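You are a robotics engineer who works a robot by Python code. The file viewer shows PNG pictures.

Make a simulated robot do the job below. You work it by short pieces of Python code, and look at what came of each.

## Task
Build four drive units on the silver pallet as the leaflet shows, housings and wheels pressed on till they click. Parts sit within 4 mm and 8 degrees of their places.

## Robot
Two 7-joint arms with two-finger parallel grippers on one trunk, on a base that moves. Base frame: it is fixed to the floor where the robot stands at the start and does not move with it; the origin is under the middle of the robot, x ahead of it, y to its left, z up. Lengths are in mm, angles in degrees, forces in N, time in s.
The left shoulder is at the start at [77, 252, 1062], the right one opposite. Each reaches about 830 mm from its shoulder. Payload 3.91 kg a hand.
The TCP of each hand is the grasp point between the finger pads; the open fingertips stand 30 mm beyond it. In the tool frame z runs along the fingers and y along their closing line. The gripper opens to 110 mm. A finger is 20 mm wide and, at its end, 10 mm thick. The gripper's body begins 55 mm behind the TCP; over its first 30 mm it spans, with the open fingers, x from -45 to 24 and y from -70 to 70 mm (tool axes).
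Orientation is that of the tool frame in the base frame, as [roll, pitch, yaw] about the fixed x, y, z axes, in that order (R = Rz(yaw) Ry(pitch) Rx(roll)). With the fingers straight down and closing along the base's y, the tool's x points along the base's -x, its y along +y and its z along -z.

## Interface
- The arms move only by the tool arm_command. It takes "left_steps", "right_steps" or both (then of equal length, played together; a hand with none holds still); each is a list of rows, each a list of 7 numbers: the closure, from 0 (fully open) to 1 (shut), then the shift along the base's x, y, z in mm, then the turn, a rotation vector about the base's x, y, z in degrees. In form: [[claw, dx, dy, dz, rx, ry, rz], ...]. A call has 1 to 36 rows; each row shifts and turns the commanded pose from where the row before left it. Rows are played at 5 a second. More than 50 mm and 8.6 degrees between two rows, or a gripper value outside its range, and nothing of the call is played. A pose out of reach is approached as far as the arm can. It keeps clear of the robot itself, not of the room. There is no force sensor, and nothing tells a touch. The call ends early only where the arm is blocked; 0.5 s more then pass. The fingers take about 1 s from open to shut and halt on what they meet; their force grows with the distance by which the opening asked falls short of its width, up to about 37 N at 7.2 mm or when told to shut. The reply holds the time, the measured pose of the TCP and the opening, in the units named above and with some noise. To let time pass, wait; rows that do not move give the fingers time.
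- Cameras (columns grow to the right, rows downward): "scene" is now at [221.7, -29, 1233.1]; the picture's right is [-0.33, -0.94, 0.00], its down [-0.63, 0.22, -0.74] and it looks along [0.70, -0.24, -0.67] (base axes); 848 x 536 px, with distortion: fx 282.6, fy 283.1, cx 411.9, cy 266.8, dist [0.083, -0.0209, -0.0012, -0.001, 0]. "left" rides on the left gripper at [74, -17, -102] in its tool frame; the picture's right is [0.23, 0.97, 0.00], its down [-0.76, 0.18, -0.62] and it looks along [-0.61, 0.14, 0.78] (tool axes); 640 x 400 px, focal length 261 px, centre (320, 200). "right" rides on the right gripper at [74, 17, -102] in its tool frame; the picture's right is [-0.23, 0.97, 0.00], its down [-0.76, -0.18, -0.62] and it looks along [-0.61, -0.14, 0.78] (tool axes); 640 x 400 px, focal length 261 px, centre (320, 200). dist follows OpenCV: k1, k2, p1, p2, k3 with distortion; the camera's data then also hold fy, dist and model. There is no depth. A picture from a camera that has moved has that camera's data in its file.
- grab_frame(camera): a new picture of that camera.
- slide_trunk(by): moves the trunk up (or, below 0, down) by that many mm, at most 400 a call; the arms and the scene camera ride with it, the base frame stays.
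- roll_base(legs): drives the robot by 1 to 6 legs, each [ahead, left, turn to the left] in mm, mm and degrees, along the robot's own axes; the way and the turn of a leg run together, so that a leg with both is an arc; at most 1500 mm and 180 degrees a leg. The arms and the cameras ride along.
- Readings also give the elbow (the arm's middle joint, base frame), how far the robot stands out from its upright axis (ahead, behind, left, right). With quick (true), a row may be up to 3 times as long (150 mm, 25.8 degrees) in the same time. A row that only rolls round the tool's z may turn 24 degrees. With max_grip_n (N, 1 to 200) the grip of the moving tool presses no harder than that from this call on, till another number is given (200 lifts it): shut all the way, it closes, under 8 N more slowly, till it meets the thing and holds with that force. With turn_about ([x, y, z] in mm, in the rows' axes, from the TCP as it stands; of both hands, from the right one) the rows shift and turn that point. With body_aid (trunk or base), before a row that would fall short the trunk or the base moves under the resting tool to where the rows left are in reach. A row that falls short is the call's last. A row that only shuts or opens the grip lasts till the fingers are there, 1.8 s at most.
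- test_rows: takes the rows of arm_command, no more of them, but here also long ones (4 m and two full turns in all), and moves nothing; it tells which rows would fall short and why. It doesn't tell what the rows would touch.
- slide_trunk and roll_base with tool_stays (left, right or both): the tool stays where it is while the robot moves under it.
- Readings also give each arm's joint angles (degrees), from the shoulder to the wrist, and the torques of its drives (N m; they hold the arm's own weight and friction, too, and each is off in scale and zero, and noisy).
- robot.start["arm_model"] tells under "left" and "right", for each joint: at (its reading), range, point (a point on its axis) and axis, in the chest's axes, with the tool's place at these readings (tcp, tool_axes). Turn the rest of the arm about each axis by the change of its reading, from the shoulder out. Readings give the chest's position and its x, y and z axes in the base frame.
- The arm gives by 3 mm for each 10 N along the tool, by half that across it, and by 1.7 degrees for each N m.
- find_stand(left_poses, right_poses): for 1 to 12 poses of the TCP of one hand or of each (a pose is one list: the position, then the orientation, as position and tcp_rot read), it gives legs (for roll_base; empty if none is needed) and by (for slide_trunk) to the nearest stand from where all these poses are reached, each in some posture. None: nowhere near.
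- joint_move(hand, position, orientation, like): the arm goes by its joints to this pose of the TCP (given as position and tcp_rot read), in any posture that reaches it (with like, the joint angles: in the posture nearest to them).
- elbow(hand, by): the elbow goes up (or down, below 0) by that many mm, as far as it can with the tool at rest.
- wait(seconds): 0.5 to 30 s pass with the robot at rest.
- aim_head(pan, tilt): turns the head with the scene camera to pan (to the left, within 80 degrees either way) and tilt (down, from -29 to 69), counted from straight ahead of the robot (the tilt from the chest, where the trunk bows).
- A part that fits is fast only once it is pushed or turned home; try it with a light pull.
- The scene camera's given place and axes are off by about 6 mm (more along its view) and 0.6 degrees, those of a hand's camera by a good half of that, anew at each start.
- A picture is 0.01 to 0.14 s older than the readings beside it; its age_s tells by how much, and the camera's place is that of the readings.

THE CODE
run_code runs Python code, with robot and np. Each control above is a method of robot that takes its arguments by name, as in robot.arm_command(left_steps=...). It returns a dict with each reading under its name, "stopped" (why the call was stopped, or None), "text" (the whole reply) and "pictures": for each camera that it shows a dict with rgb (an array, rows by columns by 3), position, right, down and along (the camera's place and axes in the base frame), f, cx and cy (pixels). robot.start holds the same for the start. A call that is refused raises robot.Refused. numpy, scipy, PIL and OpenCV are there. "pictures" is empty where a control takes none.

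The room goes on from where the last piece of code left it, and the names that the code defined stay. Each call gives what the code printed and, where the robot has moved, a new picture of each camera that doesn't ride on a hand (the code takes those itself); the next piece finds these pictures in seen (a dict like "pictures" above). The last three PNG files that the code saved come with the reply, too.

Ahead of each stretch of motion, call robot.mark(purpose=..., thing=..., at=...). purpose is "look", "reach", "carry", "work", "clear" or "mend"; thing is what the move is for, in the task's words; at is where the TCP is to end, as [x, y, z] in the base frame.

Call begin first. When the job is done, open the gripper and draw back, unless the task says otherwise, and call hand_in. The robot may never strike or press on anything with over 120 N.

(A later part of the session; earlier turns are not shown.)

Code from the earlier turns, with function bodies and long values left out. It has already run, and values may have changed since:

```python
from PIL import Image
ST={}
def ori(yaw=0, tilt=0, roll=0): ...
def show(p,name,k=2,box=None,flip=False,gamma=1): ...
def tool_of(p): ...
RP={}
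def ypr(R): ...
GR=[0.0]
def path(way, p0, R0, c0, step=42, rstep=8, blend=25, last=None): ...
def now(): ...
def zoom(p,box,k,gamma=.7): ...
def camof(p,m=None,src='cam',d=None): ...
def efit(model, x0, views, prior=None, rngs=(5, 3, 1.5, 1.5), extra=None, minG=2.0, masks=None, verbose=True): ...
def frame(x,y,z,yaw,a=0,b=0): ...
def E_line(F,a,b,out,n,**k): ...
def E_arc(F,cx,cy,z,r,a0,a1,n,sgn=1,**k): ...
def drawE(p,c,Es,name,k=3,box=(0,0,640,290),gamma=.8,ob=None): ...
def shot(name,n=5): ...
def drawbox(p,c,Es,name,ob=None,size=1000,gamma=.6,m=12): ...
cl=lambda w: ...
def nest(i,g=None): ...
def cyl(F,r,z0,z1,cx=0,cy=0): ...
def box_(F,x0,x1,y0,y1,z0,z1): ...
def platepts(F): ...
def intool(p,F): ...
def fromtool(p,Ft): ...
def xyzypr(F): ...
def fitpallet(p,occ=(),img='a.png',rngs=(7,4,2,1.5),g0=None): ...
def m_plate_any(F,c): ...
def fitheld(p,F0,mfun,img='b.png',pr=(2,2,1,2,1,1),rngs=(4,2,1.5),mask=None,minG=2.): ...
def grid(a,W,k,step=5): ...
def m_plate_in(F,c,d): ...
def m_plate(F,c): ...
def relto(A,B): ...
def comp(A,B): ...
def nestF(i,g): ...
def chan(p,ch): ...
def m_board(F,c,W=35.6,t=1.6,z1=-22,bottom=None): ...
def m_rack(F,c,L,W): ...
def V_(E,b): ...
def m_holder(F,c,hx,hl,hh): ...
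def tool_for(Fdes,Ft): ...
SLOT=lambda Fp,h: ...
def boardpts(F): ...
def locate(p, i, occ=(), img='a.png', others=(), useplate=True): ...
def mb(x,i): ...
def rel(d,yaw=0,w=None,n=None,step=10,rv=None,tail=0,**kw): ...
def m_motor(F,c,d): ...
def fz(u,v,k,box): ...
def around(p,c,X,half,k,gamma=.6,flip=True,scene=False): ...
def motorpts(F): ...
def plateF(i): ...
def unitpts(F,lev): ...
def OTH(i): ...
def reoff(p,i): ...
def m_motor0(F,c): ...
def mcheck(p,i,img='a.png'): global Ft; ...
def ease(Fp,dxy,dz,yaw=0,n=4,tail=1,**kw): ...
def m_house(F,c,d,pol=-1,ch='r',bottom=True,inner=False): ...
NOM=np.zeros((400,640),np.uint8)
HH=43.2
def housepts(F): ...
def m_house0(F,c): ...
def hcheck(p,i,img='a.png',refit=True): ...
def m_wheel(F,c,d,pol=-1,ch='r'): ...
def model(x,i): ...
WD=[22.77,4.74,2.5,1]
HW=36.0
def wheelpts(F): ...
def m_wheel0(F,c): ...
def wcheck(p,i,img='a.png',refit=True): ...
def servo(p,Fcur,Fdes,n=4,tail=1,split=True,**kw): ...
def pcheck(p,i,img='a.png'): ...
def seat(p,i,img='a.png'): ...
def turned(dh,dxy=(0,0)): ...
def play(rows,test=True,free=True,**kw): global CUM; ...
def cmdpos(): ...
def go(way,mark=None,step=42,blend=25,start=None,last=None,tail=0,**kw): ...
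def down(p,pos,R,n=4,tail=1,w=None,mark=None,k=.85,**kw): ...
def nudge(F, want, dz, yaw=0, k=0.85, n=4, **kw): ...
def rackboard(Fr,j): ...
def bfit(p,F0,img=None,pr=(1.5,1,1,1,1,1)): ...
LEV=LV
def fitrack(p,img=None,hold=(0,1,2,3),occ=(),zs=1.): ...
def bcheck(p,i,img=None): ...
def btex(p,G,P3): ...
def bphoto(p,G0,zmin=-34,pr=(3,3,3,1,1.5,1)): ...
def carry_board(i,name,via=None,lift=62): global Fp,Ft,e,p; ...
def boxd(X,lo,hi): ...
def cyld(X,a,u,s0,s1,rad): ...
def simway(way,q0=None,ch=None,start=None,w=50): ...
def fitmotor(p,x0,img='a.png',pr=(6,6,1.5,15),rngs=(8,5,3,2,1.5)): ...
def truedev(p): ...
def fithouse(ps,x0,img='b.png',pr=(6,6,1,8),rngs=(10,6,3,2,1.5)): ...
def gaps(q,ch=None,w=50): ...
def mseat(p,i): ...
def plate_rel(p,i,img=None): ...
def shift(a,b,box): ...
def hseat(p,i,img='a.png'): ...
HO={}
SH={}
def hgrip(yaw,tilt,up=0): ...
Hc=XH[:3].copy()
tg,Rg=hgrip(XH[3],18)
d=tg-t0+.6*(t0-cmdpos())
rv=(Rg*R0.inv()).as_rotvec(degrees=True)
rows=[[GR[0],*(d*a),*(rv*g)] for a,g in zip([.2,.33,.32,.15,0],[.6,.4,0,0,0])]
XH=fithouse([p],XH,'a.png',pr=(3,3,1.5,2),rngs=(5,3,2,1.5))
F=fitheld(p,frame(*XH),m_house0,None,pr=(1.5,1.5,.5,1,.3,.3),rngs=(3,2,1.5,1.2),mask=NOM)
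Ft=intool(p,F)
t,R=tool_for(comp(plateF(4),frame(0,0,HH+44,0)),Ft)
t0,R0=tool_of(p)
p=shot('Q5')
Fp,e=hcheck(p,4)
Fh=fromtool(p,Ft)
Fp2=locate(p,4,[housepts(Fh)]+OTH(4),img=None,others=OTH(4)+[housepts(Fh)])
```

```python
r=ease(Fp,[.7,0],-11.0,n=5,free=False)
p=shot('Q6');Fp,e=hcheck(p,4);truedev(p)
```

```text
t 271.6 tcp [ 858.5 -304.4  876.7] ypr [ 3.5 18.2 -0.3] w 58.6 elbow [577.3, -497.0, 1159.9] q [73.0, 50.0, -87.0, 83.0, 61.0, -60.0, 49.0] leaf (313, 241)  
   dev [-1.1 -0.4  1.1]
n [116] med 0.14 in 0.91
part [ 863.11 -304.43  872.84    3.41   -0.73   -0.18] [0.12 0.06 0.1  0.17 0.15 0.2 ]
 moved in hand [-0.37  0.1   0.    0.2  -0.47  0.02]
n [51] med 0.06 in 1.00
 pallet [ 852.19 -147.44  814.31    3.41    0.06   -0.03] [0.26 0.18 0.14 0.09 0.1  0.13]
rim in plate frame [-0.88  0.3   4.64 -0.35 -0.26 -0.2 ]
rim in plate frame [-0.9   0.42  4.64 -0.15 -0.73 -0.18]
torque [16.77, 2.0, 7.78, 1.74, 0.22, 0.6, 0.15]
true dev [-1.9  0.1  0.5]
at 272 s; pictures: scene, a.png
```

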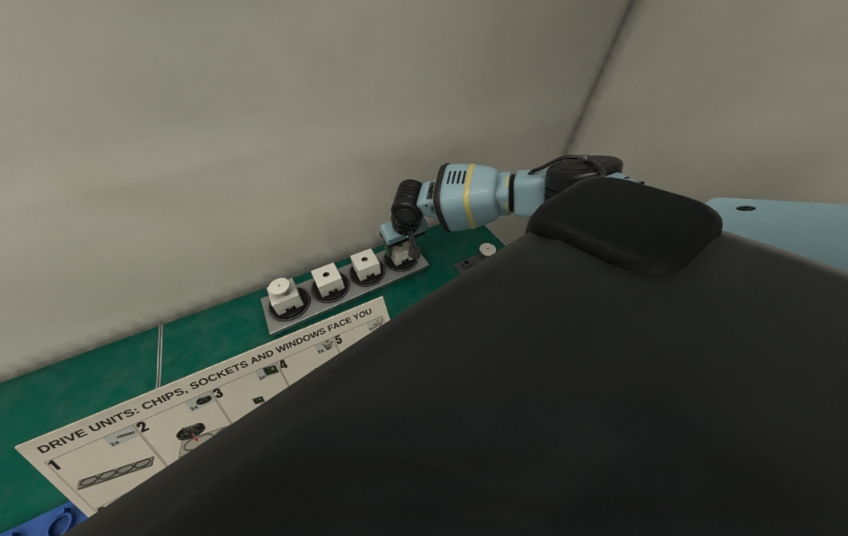

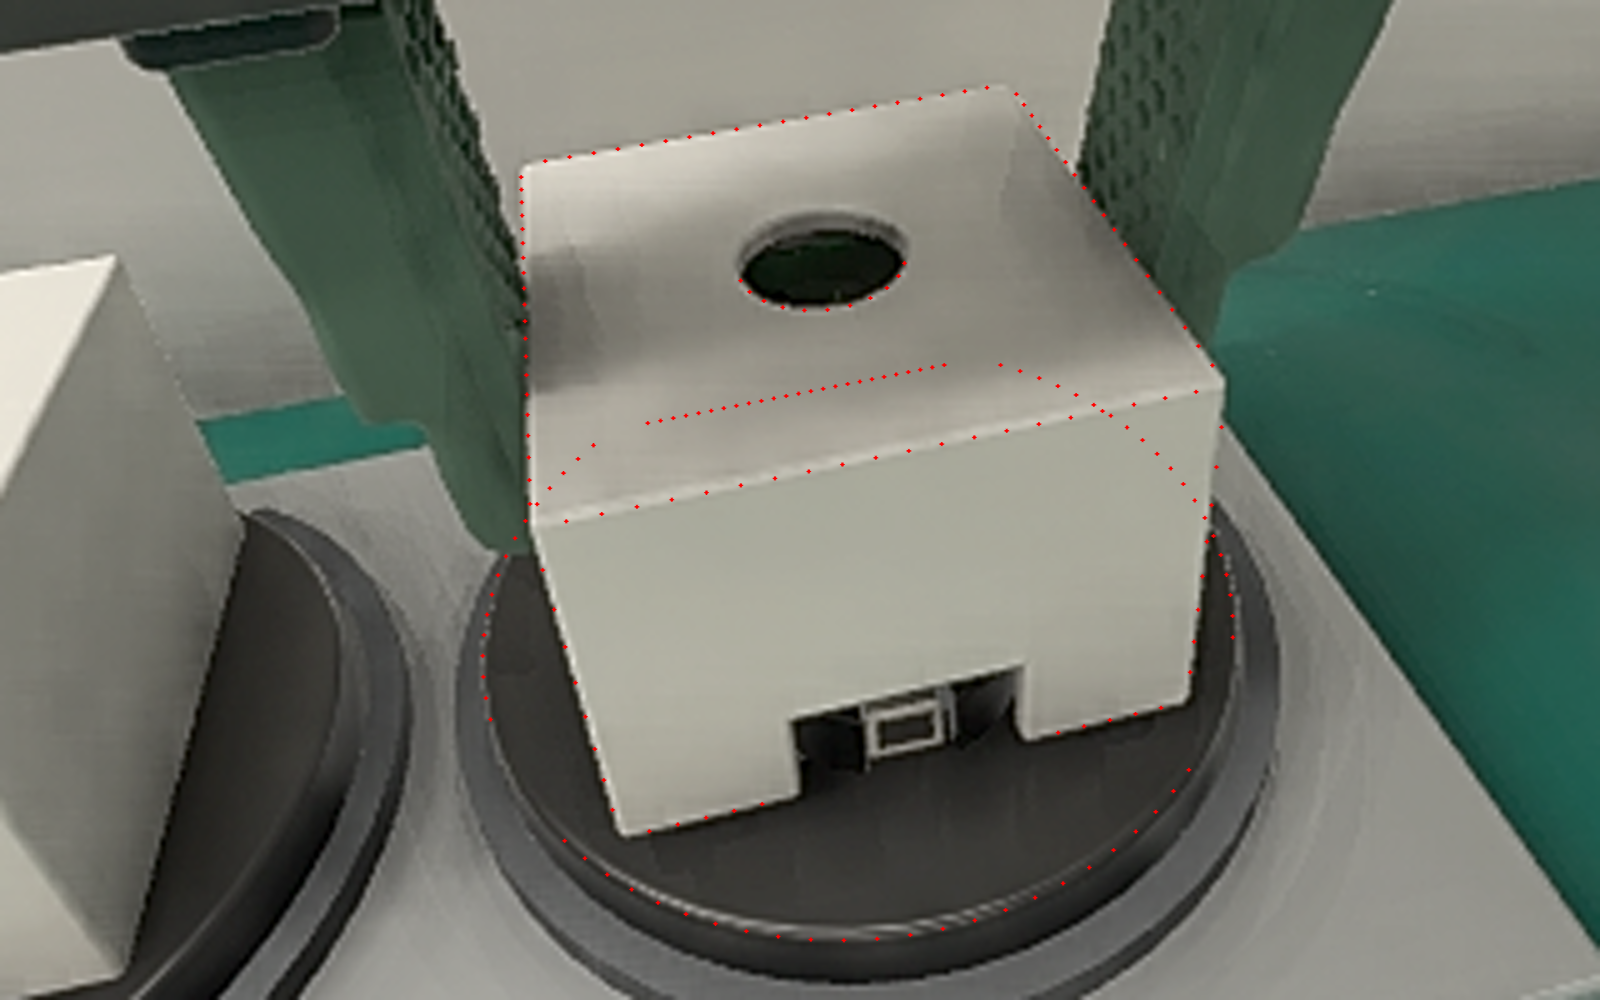

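```python
t0,R0=now();robot.mark(purpose='work',thing='housing of unit 4 (press till it clicks)',at=[float(t0[0]),float(t0[1]),float(t0[2]-2)])
r=rel([.4,0,-15],n=5,tail=1,free=False)
p=shot('Q7');Fp,e=hcheck(p,4);truedev(p)
```

```text
t 272.9 tcp [ 859.2 -306.2  874.2] ypr [ 3.5 17.9  0.1] w 58.6 elbow [576.7, -498.2, 1157.9] q [72.0, 49.0, -87.0, 81.0, 62.0, -59.0, 48.0] leaf (311, 241)  
   dev [-0.8 -0.8 14.5]
n [115] med 0.13 in 0.92
part [ 863.79 -304.88  871.18    3.35   -0.57   -0.  ] [0.12 0.06 0.1  0.16 0.15 0.2 ]
 moved in hand [-0.37  0.07 -0.01  0.16 -0.47  0.03]
n [50] med 0.06 in 1.00
 pallet [ 852.21 -147.43  815.66    3.36    0.01   -0.04] [0.26 0.17 0.14 0.09 0.1  0.13]
rim in plate frame [-0.23 -0.03  1.63 -0.32 -0.1  -0.03]
rim in plate frame [-0.24  0.06  1.63 -0.16 -0.57 -0.  ]
torque [6.63, 0.0, 1.66, 0.57, 0.68, 0.56, 0.18]
true dev [-1.6 -0.3 12.6]
at 273 s; pictures: scene, a.png
```

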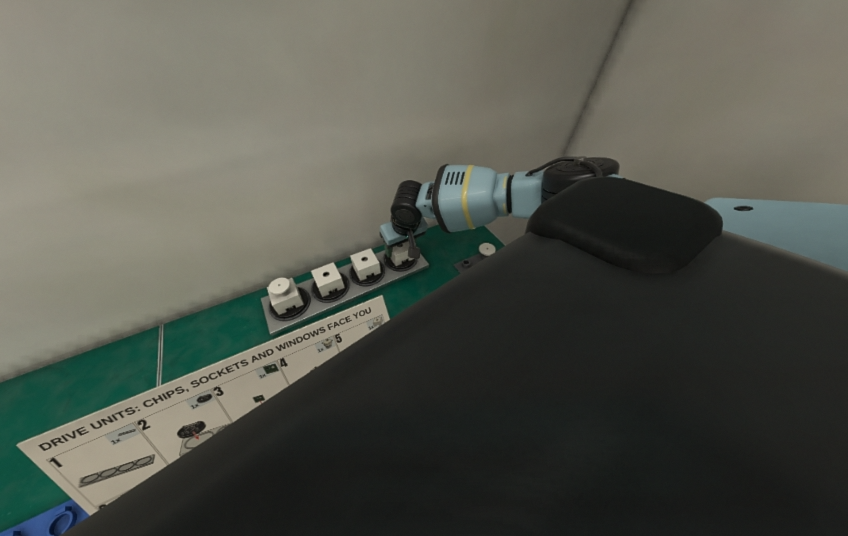

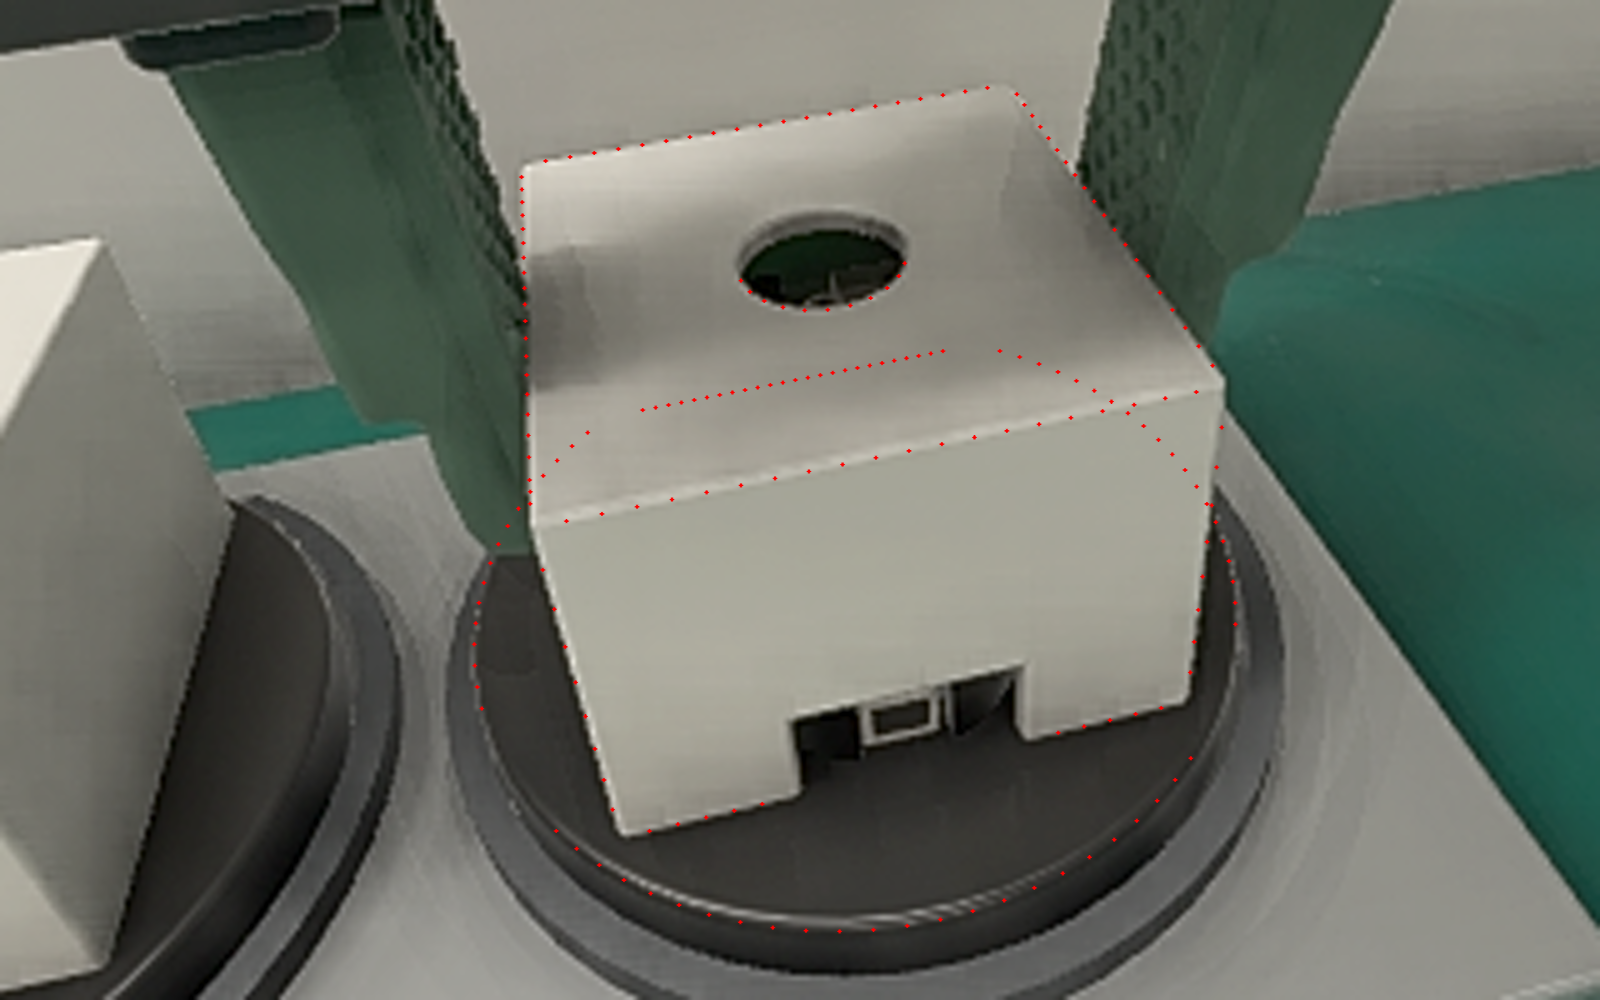

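```python
robot.mark(purpose='work',thing='housing of unit 4 (light pull check)',at=[float(t0[0]),float(t0[1]),float(t0[2])])
r=rel([0,0,15.5],n=5,tail=1,free=False)
p=shot('Q8');Fp,e=hcheck(p,4,None);truedev(p)
for n in('Q6','Q8'):print(n,'vs pressed: socket',shift('Q7',n,(298,101,322,108)))
a=np.hstack([zoom(RP[n],(235,45,400,160),4,.5)[::-1,::-1] for n in('Q6','Q7','Q8')]);Image.fromarray(np.ascontiguousarray(a)).save('a.png')
```

```text
t 274.3 tcp [ 859.4 -306.2  877.9] ypr [ 3.5 18.  -0.3] w 58.6 elbow [576.1, -496.3, 1157.4] q [72.0, 50.0, -86.0, 83.0, 61.0, -60.0, 48.0] leaf (312, 241)  
   dev [ 0.  -0.4  1.7]
n [116] med 0.14 in 0.92
part [ 864.6  -304.47  873.85    3.4    -0.75   -0.29] [0.12 0.06 0.1  0.17 0.15 0.2 ]
 moved in hand [-0.36  0.09 -0.01  0.18 -0.45  0.01]
n [50] med 0.06 in 1.00
 pallet [ 853.03 -147.28  815.68    3.4     0.02   -0.04] [0.28 0.18 0.14 0.09 0.1  0.14]
rim in plate frame [-0.19 -0.    4.28 -0.32 -0.3  -0.31]
rim in plate frame [-0.21  0.1   4.27 -0.14 -0.75 -0.29]
torque [17.9, 1.63, 8.69, 1.91, 0.24, 0.72, 0.14]
true dev [-1.6 -0.  -0.3]
Q6 vs pressed: socket [-0.99 -2.44]
Q8 vs pressed: socket [-0.03 -0.09]
at 274 s; pictures: scene, a.png
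```

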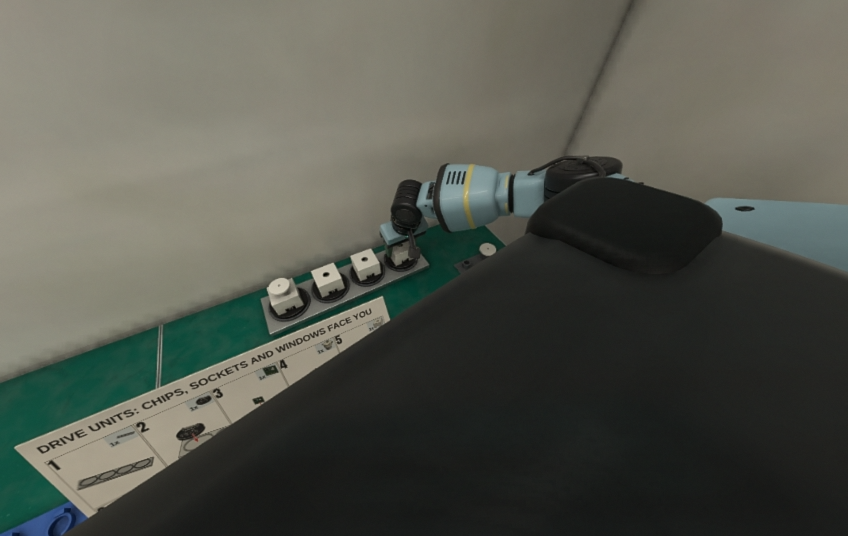

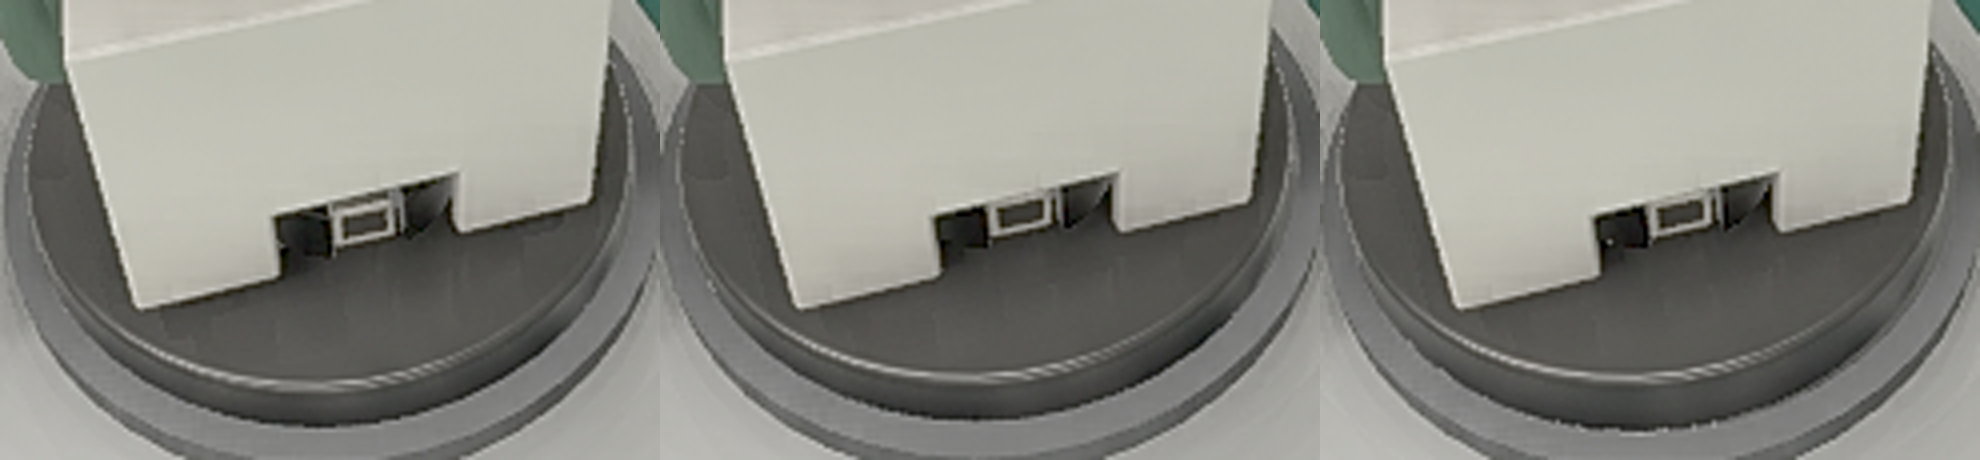

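```python
robot.mark(purpose='work',thing='housing of unit 4 (set back after the check)',at=[float(t0[0]),float(t0[1]),float(t0[2]-2)])
r=rel([0,0,-3.4],n=2,tail=0,free=False)
robot.mark(purpose='clear',thing='housing of unit 4',at=[float(t0[0]),float(t0[1]),916.])
r=play([[cl(70),0,0,0,0,0,0]],test=False)
p=shot('Q9');LEV[4]=3;HO[4],SH[4]=hseat(p,4,None)
def fitwheel(ps,x0,img='a.png',pr=(5,5,1.5,.01,1.5,1.5),rngs=(6,4,2,1.5),masks=None):
    def model(x,i):
        c=camof(ps[i]);return c,m_wheel(frame(*x),c,WD)+[E_arc(frame(*x),0,0,.3,2.75,0,360,12,pol=1,ch='y',wt=.7)]
    x=efit(model,x0,ps,np.array(pr,float),rngs=rngs,masks=masks);print('wheel',x.round(2),efit.sd.round(2))
    if img:c,Es=model(x,0);drawbox(ps[0],c,Es,img,efit.ob[0],size=800,gamma=1,m=30)
    return x
XW3=fitwheel([RP['G0'],RP['G1']],[696.5,-470.5,837,3.4,0,0]);XW4=fitwheel([RP['G0'],RP['M1']],[699,-540,837,3.4,0,0],None);XW2=fitwheel([RP['G0'],RP['G1'],RP['K1']],[769,-537.6,837,3.4,0,0],None)
def wgrip(X,yaw=3.4,tilt=18):
    R=ori(yaw,tilt);return np.array(X[:3])+[0,0,-2.4]-R.apply([0,0,22]),R
tg,Rg=wgrip(XW3);t0=now()[0]
W=[(t0+[-3,0,42],ori(3.4,18),cl(68)),(tg+[18,30,48],Rg,cl(56)),(tg+[0,0,27],Rg,cl(56))]
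tp=nest(2)+[0,0,10.7+45.2+21.5];tp=wgrip(tp)[0]
q=simway(W+[(tg,Rg),(tg+[0,0,70],Rg),(tp+[-40,-40,40],Rg),(tp+[0,0,21],Rg),(tp,Rg)],w=56)
```

```text
t 275.0 tcp [ 859.6 -306.6  876.1] ypr [ 3.5 18.  -0.2] w 58.6 elbow [579.2, -496.4, 1154.9] q [72.0, 50.0, -86.0, 82.0, 61.0, -60.0, 48.0] leaf (311, 241)  
   dev [0.  0.  0.7]
t 275.7 tcp [ 858.  -303.6  873.3] ypr [ 3.5 18.  -0.2] w 69.7 elbow [577.2, -493.0, 1156.5] q [72.0, 49.0, -86.0, 82.0, 61.0, -60.0, 48.0] leaf (310, 240)  
   dev [-0.6  1.9  0.6]
n [45] med 0.06 in 1.00
 pallet [ 852.81 -146.86  814.18    3.35    0.03    0.02] [0.26 0.18 0.14 0.09 0.1  0.14]
n [100] med 0.20 in 0.96
part [ 864.6  -304.28  869.88    3.32   -0.35   -0.01] [0.14 0.06 0.13 0.17 0.16 0.18]
housing 4 in plate frame [-0.45  0.08 45.   -0.19 -0.35 -0.01]
n [7] med 0.24 in 1.00
shaft in housing frame [-1.44 -0.76]
n [57, 47] med 0.09 in 0.98
wheel [ 696.2  -472.02  835.77    3.4    -0.17   -0.13] [0.1  0.09 0.11 0.01 0.33 0.36]
n [27, 67] med 0.08 in 0.95
wheel [ 699.05 -542.51  835.62    3.4    -0.33   -0.03] [0.14 0.14 0.16 0.01 0.34 0.5 ]
n [19, 20, 0] med 0.14 in 1.00
wheel [ 768.93 -539.09  835.64    3.4     0.37    0.17] [0.24 0.17 0.36 0.01 0.63 1.14]
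[ 856.15 -302.29  916.32] q [ 75  52 -85  87  63 -64  49] err 0 marg 51 elb [ 576. -507. 1174.] {}
[ 707.41 -442.43  902.3 ] q [ 66  84 -89 115  58 -52  51] err 0 marg 29 elb [ 438. -621. 1225.] {}
[ 689.41 -472.43  881.3 ] q [ 63  87 -92 113  57 -45  49] err 0 marg 29 elb [ 422. -627. 1231.] {}
[ 689.41 -472.43  854.3 ] q [ 61  85 -93 110  54 -42  51] err 0 marg 31 elb [ 432. -623. 1220.] {}
[ 689.41 -472.43  924.3 ] q [ 67  91 -88 117  62 -50  45] err 0 marg 27 elb [ 406. -633. 1246.] {}
[ 804.33 -133.44  950.26] q [ 78  35 -84  95  56 -79  70] err 0 marg 25 elb [ 620. -417. 1161.] {'cam': 56}
[844.33 -93.44 931.26] q [ 78  25 -84  79  56 -76  65] err 0 marg 36 elb [ 632. -361. 1153.] {}
[844.33 -93.44 910.26] q [ 76  24 -85  77  55 -74  65] err 0 marg 39 elb [ 630. -358. 1144.] {}
at 276 s; pictures: scene, a.png
```

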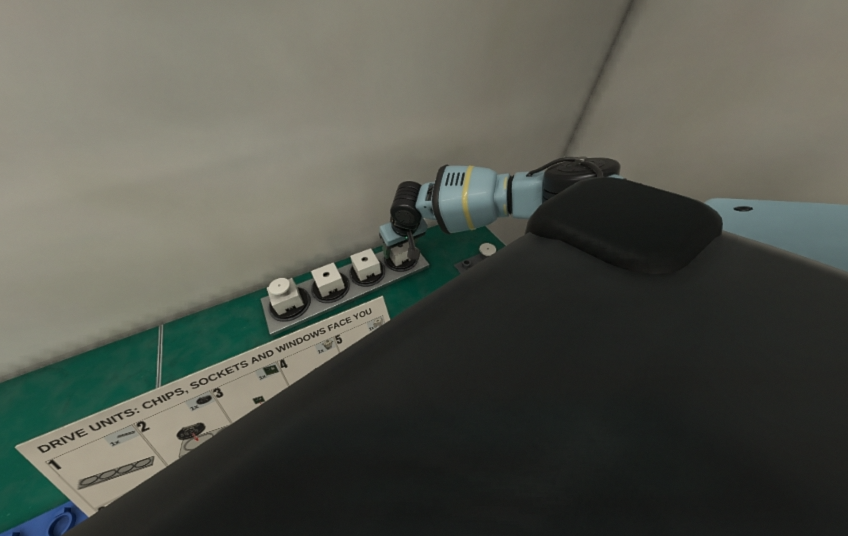

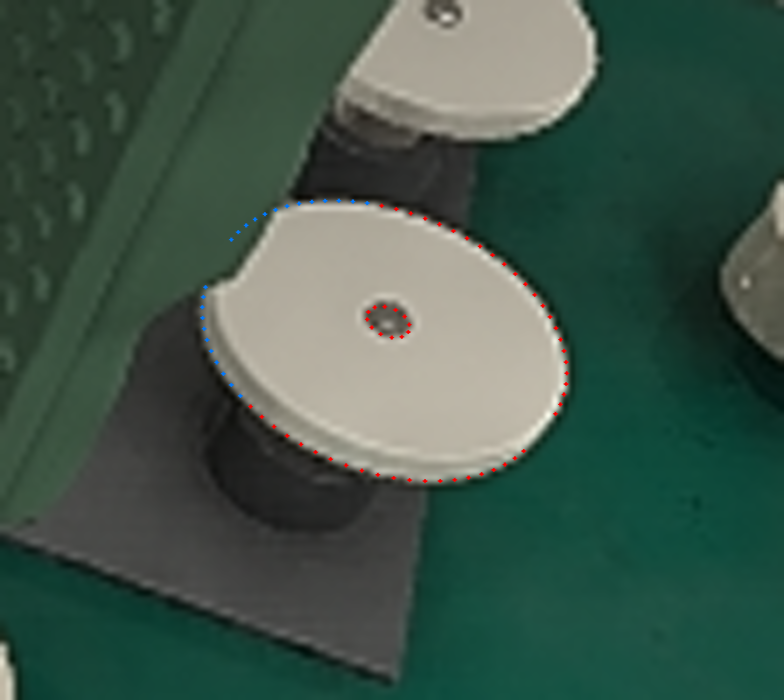

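```python
r=go(W,mark=('reach','wheel for unit 2'),blend=16,last=.2,tail=1)
p=shot('R1');XW=fitwheel([p],XW3,'a.png',pr=(4,4,1,.01,.7,.7));print(xyzypr(intool(p,frame(*XW))))
```

```text
t 278.3 tcp [ 688.1 -471.7  883.9] ypr [ 3.4 17.8  0.3] w 56.2 elbow [422.6, -624.6, 1232.6] q [62.0, 87.0, -90.0, 113.0, 58.0, -46.0, 48.0] leaf (365, 311)  
   dev [-0.4  0.8  1.6]
n [81] med 0.06 in 0.95
wheel [ 697.01 -472.68  836.85    3.4    -0.07   -0.04] [0.32 0.08 0.36 0.01 0.38 0.39]
[  6.65  -1.96  46.45 179.99 -17.77 179.74]
at 278 s; pictures: scene, a.png
```

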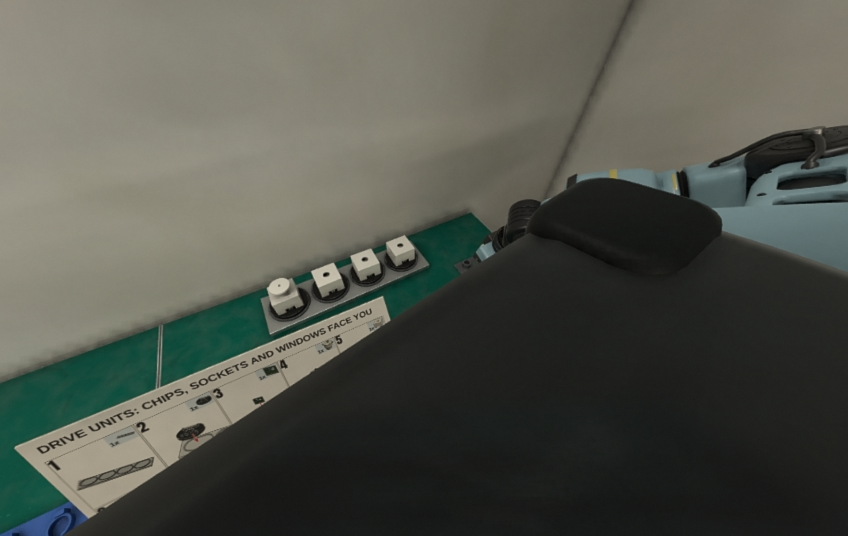

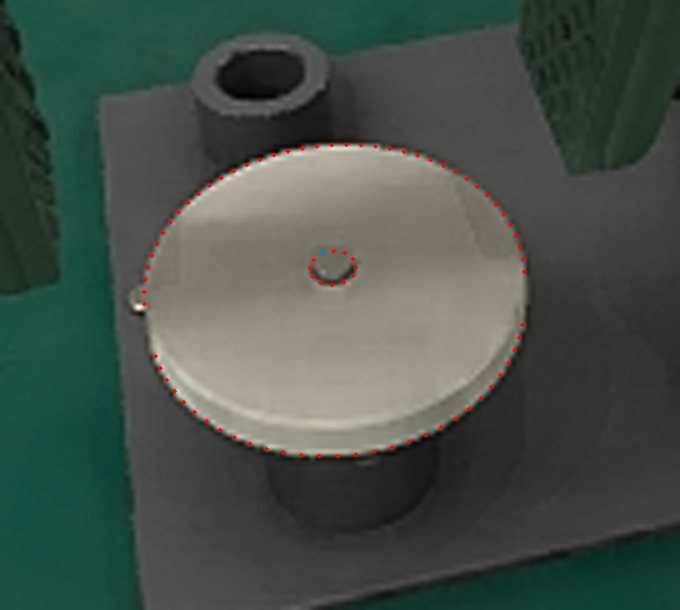

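```python
def wdown(name,i):
    global p,XW
    tg,Rg=wgrip(XW);r=down(p,tg,Rg,mark=('reach','wheel for unit %d'%i),k=.6)
    p=shot(name);XW=fitwheel([p],XW,'a.png',pr=(3,3,1,.01,.7,.7),rngs=(5,3,2,1.5));G=intool(p,frame(*XW));print(xyzypr(G),'rim centre in tool',comp(G,frame(0,0,-2.4,0))[0])
wdown('R2',2)
```

```text
t 279.5 tcp [ 691.3 -472.9  855.3] ypr [ 3.4 17.8  0.3] w 56.2 elbow [433.8, -622.6, 1218.2] q [60.0, 84.0, -91.0, 109.0, 55.0, -42.0, 50.0] leaf (365, 314)  
   dev [ 1.4  0.9 -0.6]
n [74] med 0.08 in 0.95
wheel [ 697.86 -471.67  836.21    3.4    -0.01    0.11] [0.38 0.08 0.34 0.01 0.35 0.31]
[ -0.15   0.26  18.71 179.99 -17.7  179.87] rim centre in tool [ 0.58  0.25 21.  ]
at 279 s; pictures: scene, a.png
```

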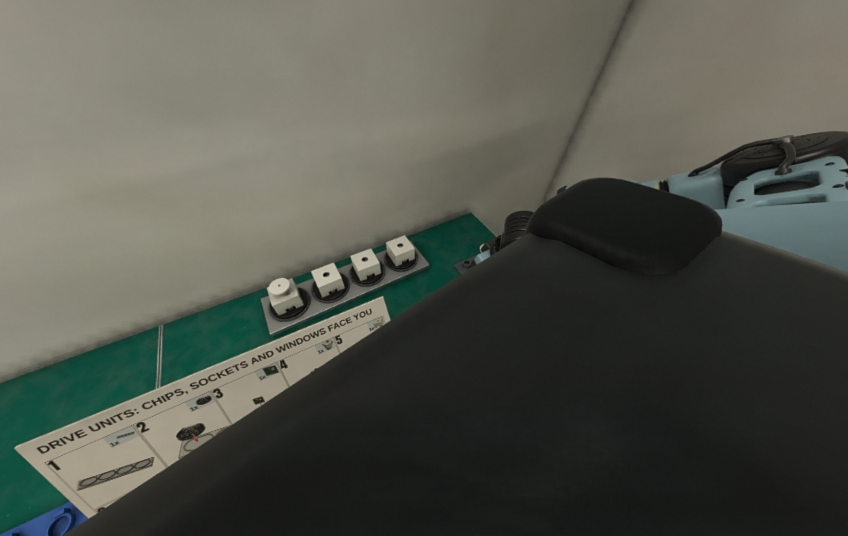

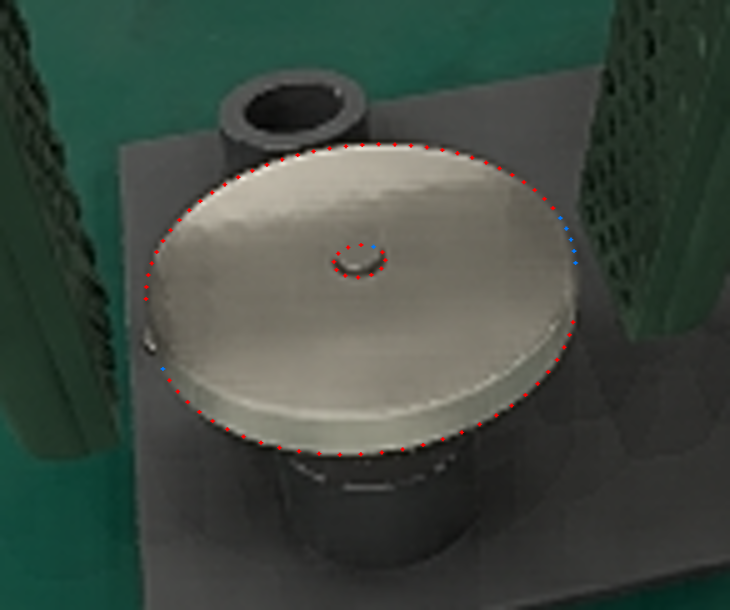

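```python
def housF(i):
    o=HO[i];return comp(plateF(i),frame(o[0],o[1],45.2,o[3]))
def wcarry(i,n3,n4,dy=0):
    global p,Ft,Fh,e
    r=play([[cl(53),0,dy,0,0,0,0],[cl(36),0,0,0,0,0,0]],test=False)
    p=shot(n3);F=fitheld(p,frame(*XW),m_wheel0,None,pr=(1,1,.3,.01,.7,1),rngs=(2,1.5,1.2),mask=NOM);Ft=intool(p,F);print('in tool',xyzypr(Ft))
    t,R=tool_for(comp(housF(i),frame(0,-.8,HW+6,0)),Ft);print(t,ypr(R))
    t0,R0=tool_of(p);robot.mark(purpose='carry',thing='wheel for unit %d'%i,at=[float(v) for v in t])
    rows=[[GR[0],0,0,7,0,0,0],[GR[0],0,0,13,0,0,0]]+path([(t0+[0,0,72],R0,GR[0]),(t+[-45,-45,18],R,GR[0]),(t+[-3,-3,17],R,GR[0]),(t,R,GR[0])],cmdpos()+[0,0,20],R0,GR[0],blend=14,last=.15)+[[GR[0],0,0,0,0,0,0]]
    r=play(rows)
    p=shot(n4);Fh,e=wcheck(p,i,None);truedev(p);show(p,'b.png',7,(245,50,400,200),True,.7)
wcarry(2,'R3','R4',.5)
```

```text
t 280.2 tcp [ 692.5 -472.4  854.9] ypr [ 3.4 17.8  0.3] w 44.6 elbow [432.7, -620.8, 1217.3] q [60.0, 84.0, -91.0, 109.0, 55.0, -42.0, 50.0] leaf (365, 314)  
   dev [2.8 0.8 0.2]
n [65] med 0.28 in 0.75
part [ 698.47 -471.83  836.27    3.4     0.07   -0.36] [0.28 0.11 0.24 0.01 0.32 0.45]
in tool [   0.83   -0.25   19.17 -179.99  -17.88  179.48]
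[845.93 -94.69 930.73] [ 3.51 17.88  0.54]
t 283.7 tcp [845.7 -94.2 930.5] ypr [ 3.5 18.   0.7] w 44.6 elbow [633.5, -363.8, 1154.3] q [78.0, 25.0, -84.0, 78.0, 57.0, -75.0, 64.0] leaf (214, 147)  
   dev [ 0.5  2.  -0.7]
n [67] med 0.20 in 0.82
part [851.91 -91.92 911.91   3.78  -1.54  -0.32] [0.31 0.11 0.27 0.01 0.42 0.46]
 moved in hand [ 0.54  0.16  0.32  0.   -1.43 -0.38]
n [57] med 0.09 in 1.00
 pallet [ 852.45 -145.69  814.19    3.32    0.01   -0.06] [0.3  0.28 0.25 0.09 0.12 0.13]
n [91] med 0.07 in 0.98
part [851.56 -93.   870.19   3.63  -0.03  -0.01] [0.14 0.07 0.22 0.19 0.12 0.14]
 housing in plate frame [-0.79 -0.09 45.3  -0.07 -0.03 -0.01]
stem foot in housing frame [-0.04  0.94  5.4   0.15 -0.09  0.07]
stem foot in housing frame [ 1.39  0.86  5.73  0.15 -1.51 -0.31]
torque [19.66, 0.72, 7.89, 1.79, -0.18, 0.34, 0.1]
true dev [-0.6  0.8 -1.2]
at 284 s; pictures: scene, b.png
```

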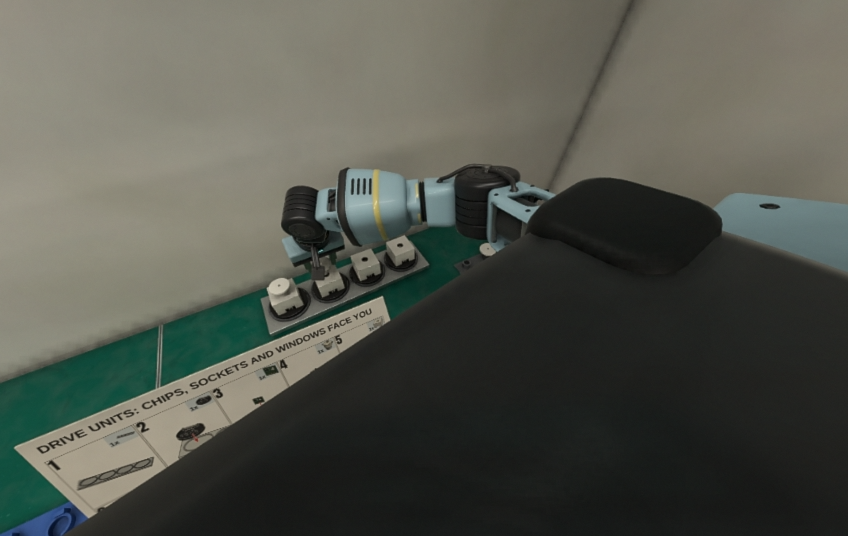

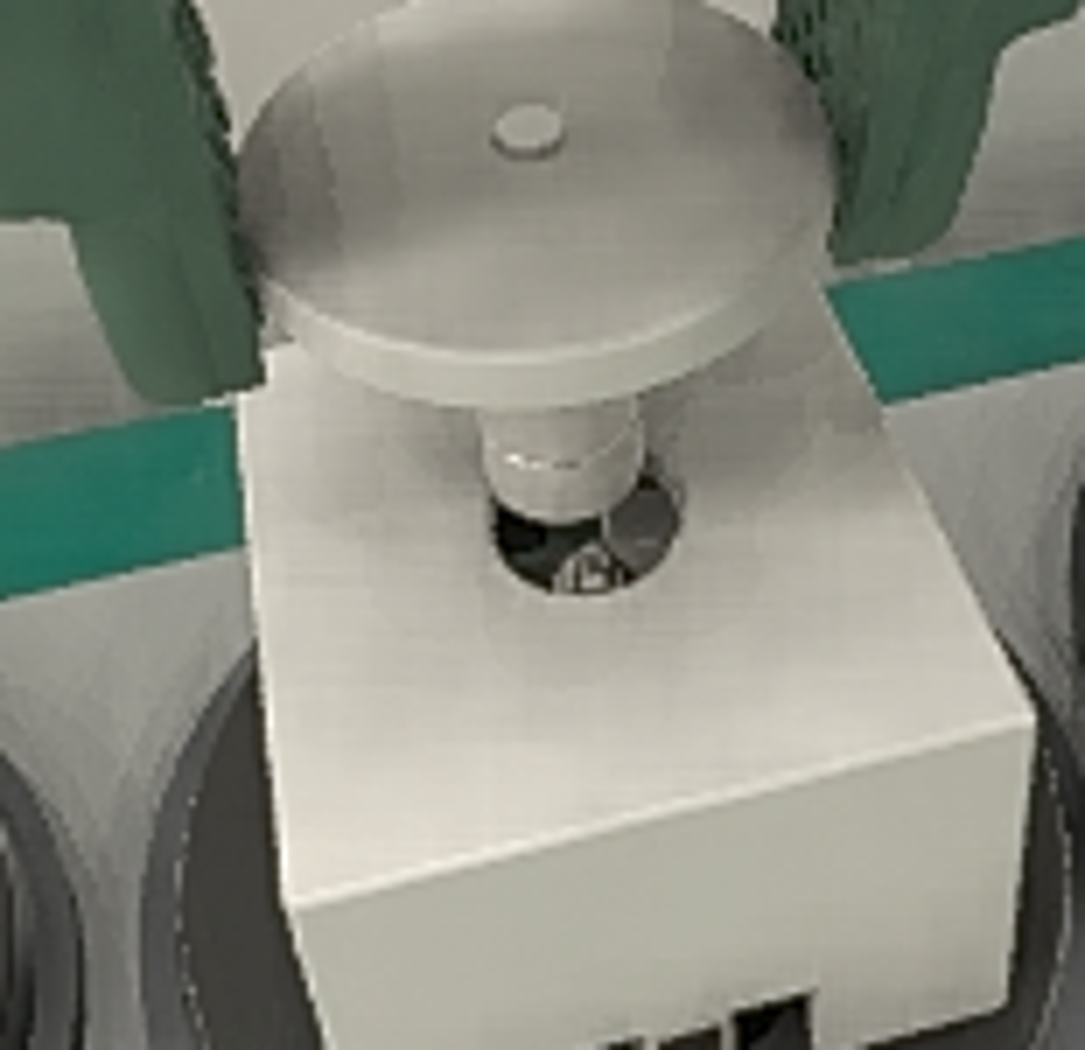

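```python
print('pin shift R3->R4',shift('R3','R4',(317,174,333,189)))
c=camof(p);Fw=fromtool(p,Ft)
def stem(p,Fw,img=None):
    c=camof(p)
    def m(y,k):
        return c,[E_arc(Fw,0,y[0],-y[1],y[2],125,235,16,pol=0,ch='y')]+[E_line(Fw,(-1,y[0]+s*y[2],-y[1]+5),(-1,y[0]+s*y[2],-y[1]),(0,s,0),5,pol=0,ch='y') for s in(1,-1)]
    y=efit(m,[0,36,7],[p],np.array([2,3,1.]),rngs=(4,3,2,1.5),masks=[NOM],minG=1.);print('stem y,len,R',y,efit.sd)
    if img:drawE(p,c,m(y,0)[1]+m_wheel0(Fw,c),img,10,(270,105,375,210),.8)
    return y
stem(p,Fw,'a.png')
a=np.hstack([zoom(RP[n],(270,105,375,210),8,.8)[::-1,::-1] for n in('R3','R4')]);Image.fromarray(np.ascontiguousarray(a)).save('b.png')
print('R2 fit in tool',xyzypr(intool(RP['R2'],frame(*XW))))
```

```text
pin shift R3->R4 [0.04 0.19]
n [26] med 0.08 in 1.00
stem y,len,R [ 0.25 33.43  6.88] [0.11 0.23 0.12]
R2 fit in tool [ -0.15   0.26  18.71 179.99 -17.7  179.87]
at 284 s; pictures: a.png, b.png
```

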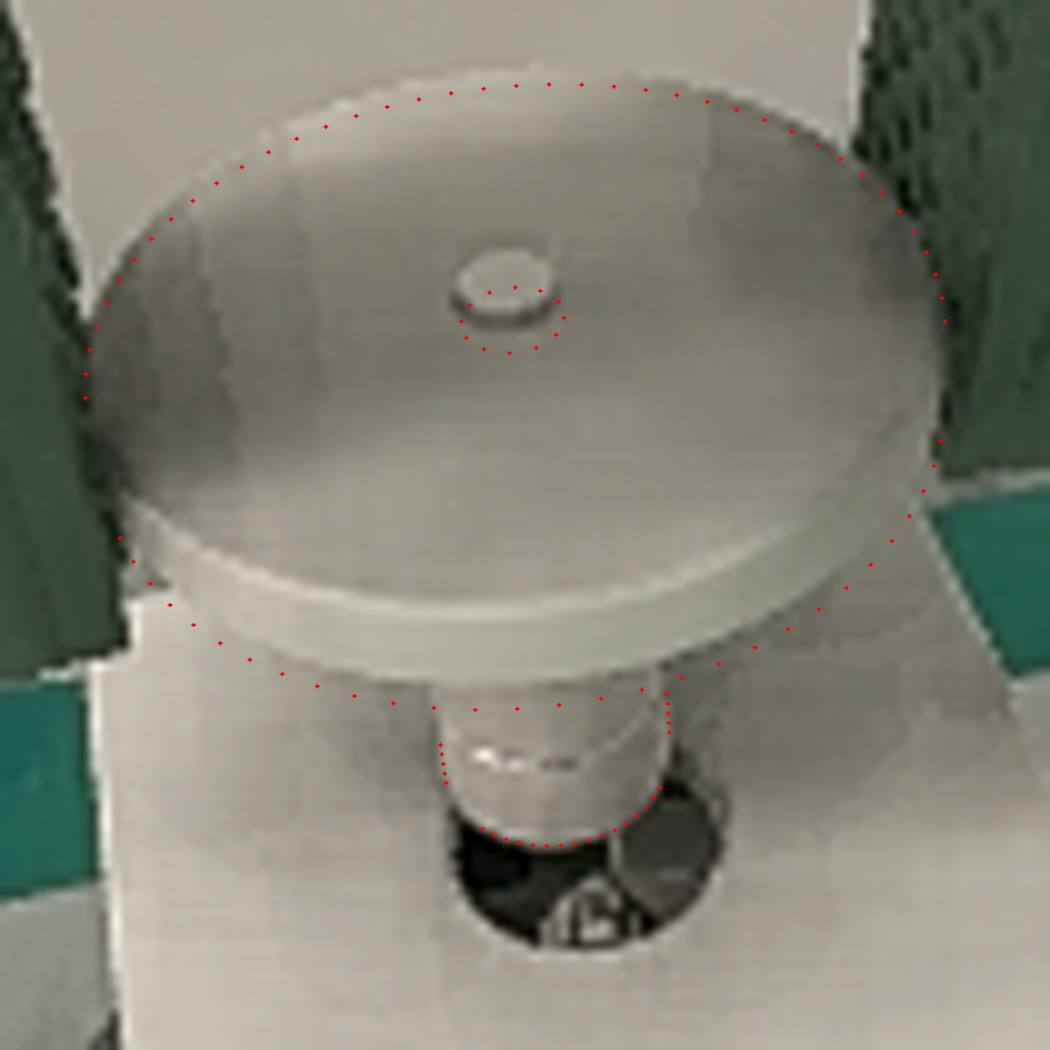

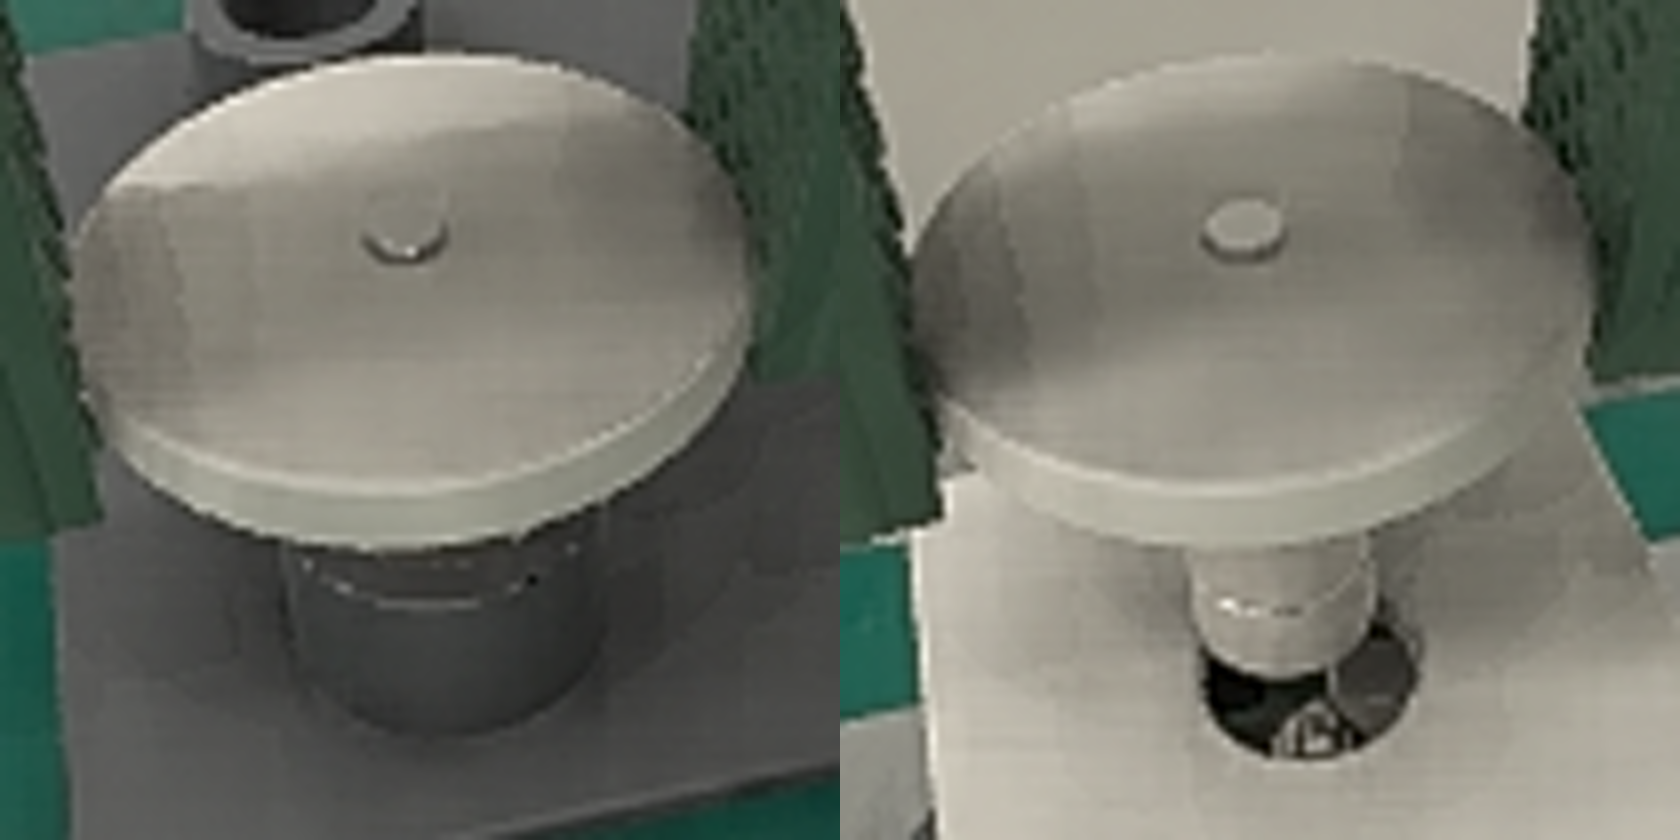

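```python
def wheld(n2,n3,img=None):
    G=intool(RP[n2],frame(*XW));p3=RP[n3];F0=fromtool(p3,(np.r_[G[0][0],-.38,G[0][2]],G[1]))
    x=fitwheel([p3],xyzypr(F0),img,pr=(1.5,1,.5,.01,.5,.7),rngs=(4,3,2,1.5,1.2));G=intool(p3,frame(*x));print('in tool',xyzypr(G));return G
Ft=wheld('R2','R3');Fw=fromtool(p,Ft);y=stem(p,Fw,'a.png')
Fh,e=wcheck(p,2,None)
```

```text
n [57] med 0.07 in 0.98
wheel [ 699.28 -471.78  837.01    3.41   -0.06    0.08] [0.38 0.1  0.33 0.01 0.31 0.34]
in tool [ -0.17  -0.25  18.72 180.   -17.75 179.93]
n [26] med 0.08 in 1.00
stem y,len,R [-0.11 35.14  6.95] [0.11 0.23 0.12]
n [75] med 0.16 in 0.88
part [852.53 -92.13 912.     3.79  -0.05   0.43] [0.32 0.09 0.27 0.01 0.36 0.39]
 moved in hand [ 0.33 -0.09 -0.33 -0.    0.19 -0.08]
n [57] med 0.09 in 1.00
 pallet [ 852.45 -145.69  814.19    3.32    0.01   -0.06] [0.3  0.28 0.25 0.09 0.12 0.13]
n [91] med 0.07 in 0.98
part [851.56 -93.   870.19   3.63  -0.03  -0.01] [0.14 0.07 0.22 0.19 0.12 0.14]
 housing in plate frame [-0.79 -0.09 45.3  -0.07 -0.03 -0.01]
stem foot in housing frame [ 0.85  1.21  6.14  0.16 -0.22  0.51]
stem foot in housing frame [ 1.06  1.07  5.8   0.16 -0.02  0.44]
torque [19.66, 0.72, 7.89, 1.79, -0.18, 0.34, 0.1]
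at 284 s; pictures: a.png
```

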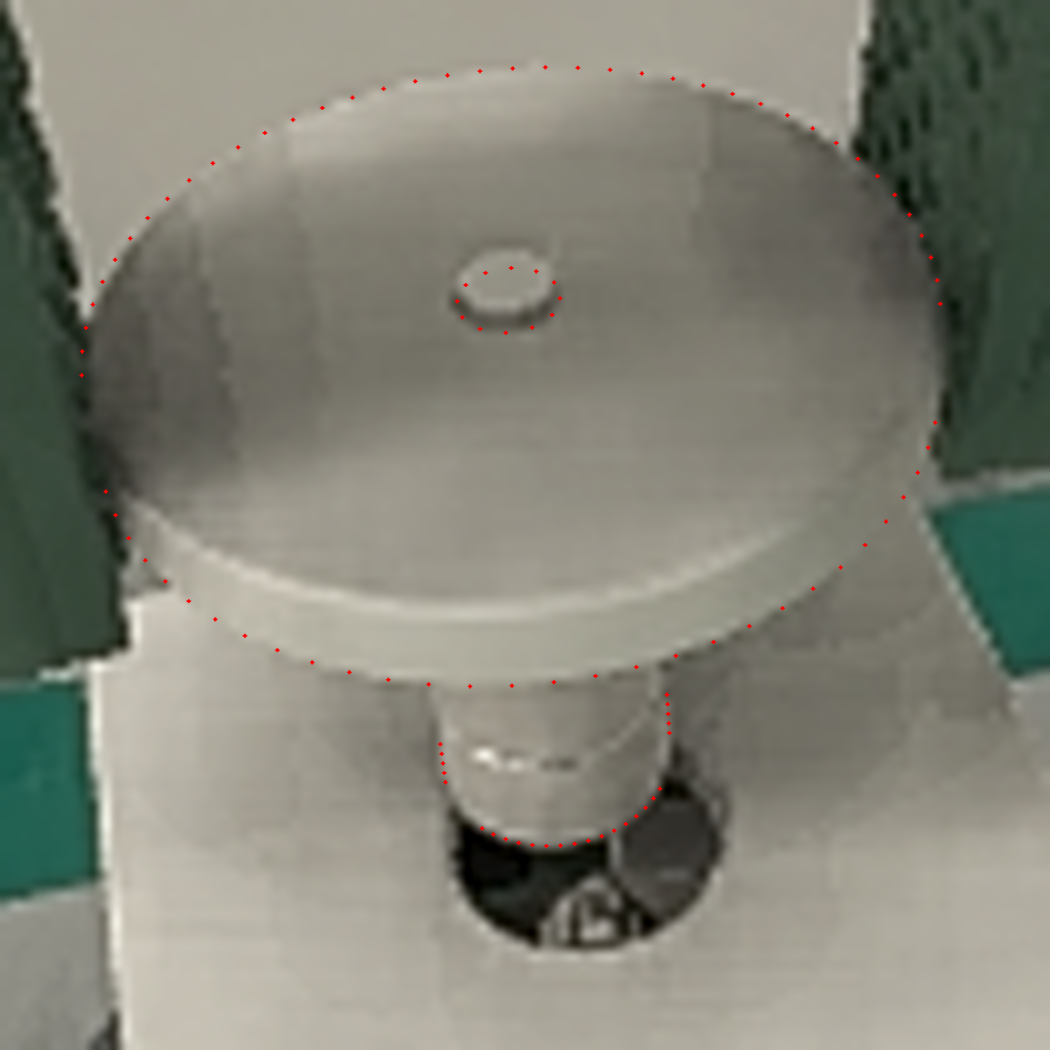

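```python
p=shot('R4b');Fh,e=wcheck(p,2,'a.png',refit=False);truedev(p);show(p,'b.png',1.5,None,True,.8)
print(shift('R4','R4b',(290,45,315,56)), now())
```

```text
n [57] med 0.09 in 1.00
 pallet [ 852.45 -145.69  814.2     3.32    0.01   -0.06] [0.3  0.28 0.25 0.09 0.12 0.13]
n [91] med 0.08 in 0.98
part [851.56 -93.   870.19   3.63  -0.03  -0.01] [0.14 0.07 0.22 0.19 0.12 0.14]
 housing in plate frame [-0.78 -0.09 45.3  -0.07 -0.03 -0.01]
stem foot in housing frame [ 0.85  1.2   6.13  0.16 -0.22  0.51]
stem foot in housing frame [ 0.85  1.2   6.13  0.16 -0.22  0.51]
torque [19.66, 0.72, 7.89, 1.79, -0.18, 0.34, 0.1]
true dev [-0.6  0.8 -1.2]
[ 0. -0.] (array([846.26, -92.39, 930.08]), Rotation.from_matrix(array([[-0.95, -0.07,  0.31],
                            [-0.06,  1.  ,  0.03],
                            [-0.31,  0.01, -0.95]])))
at 284 s; pictures: a.png, b.png
```

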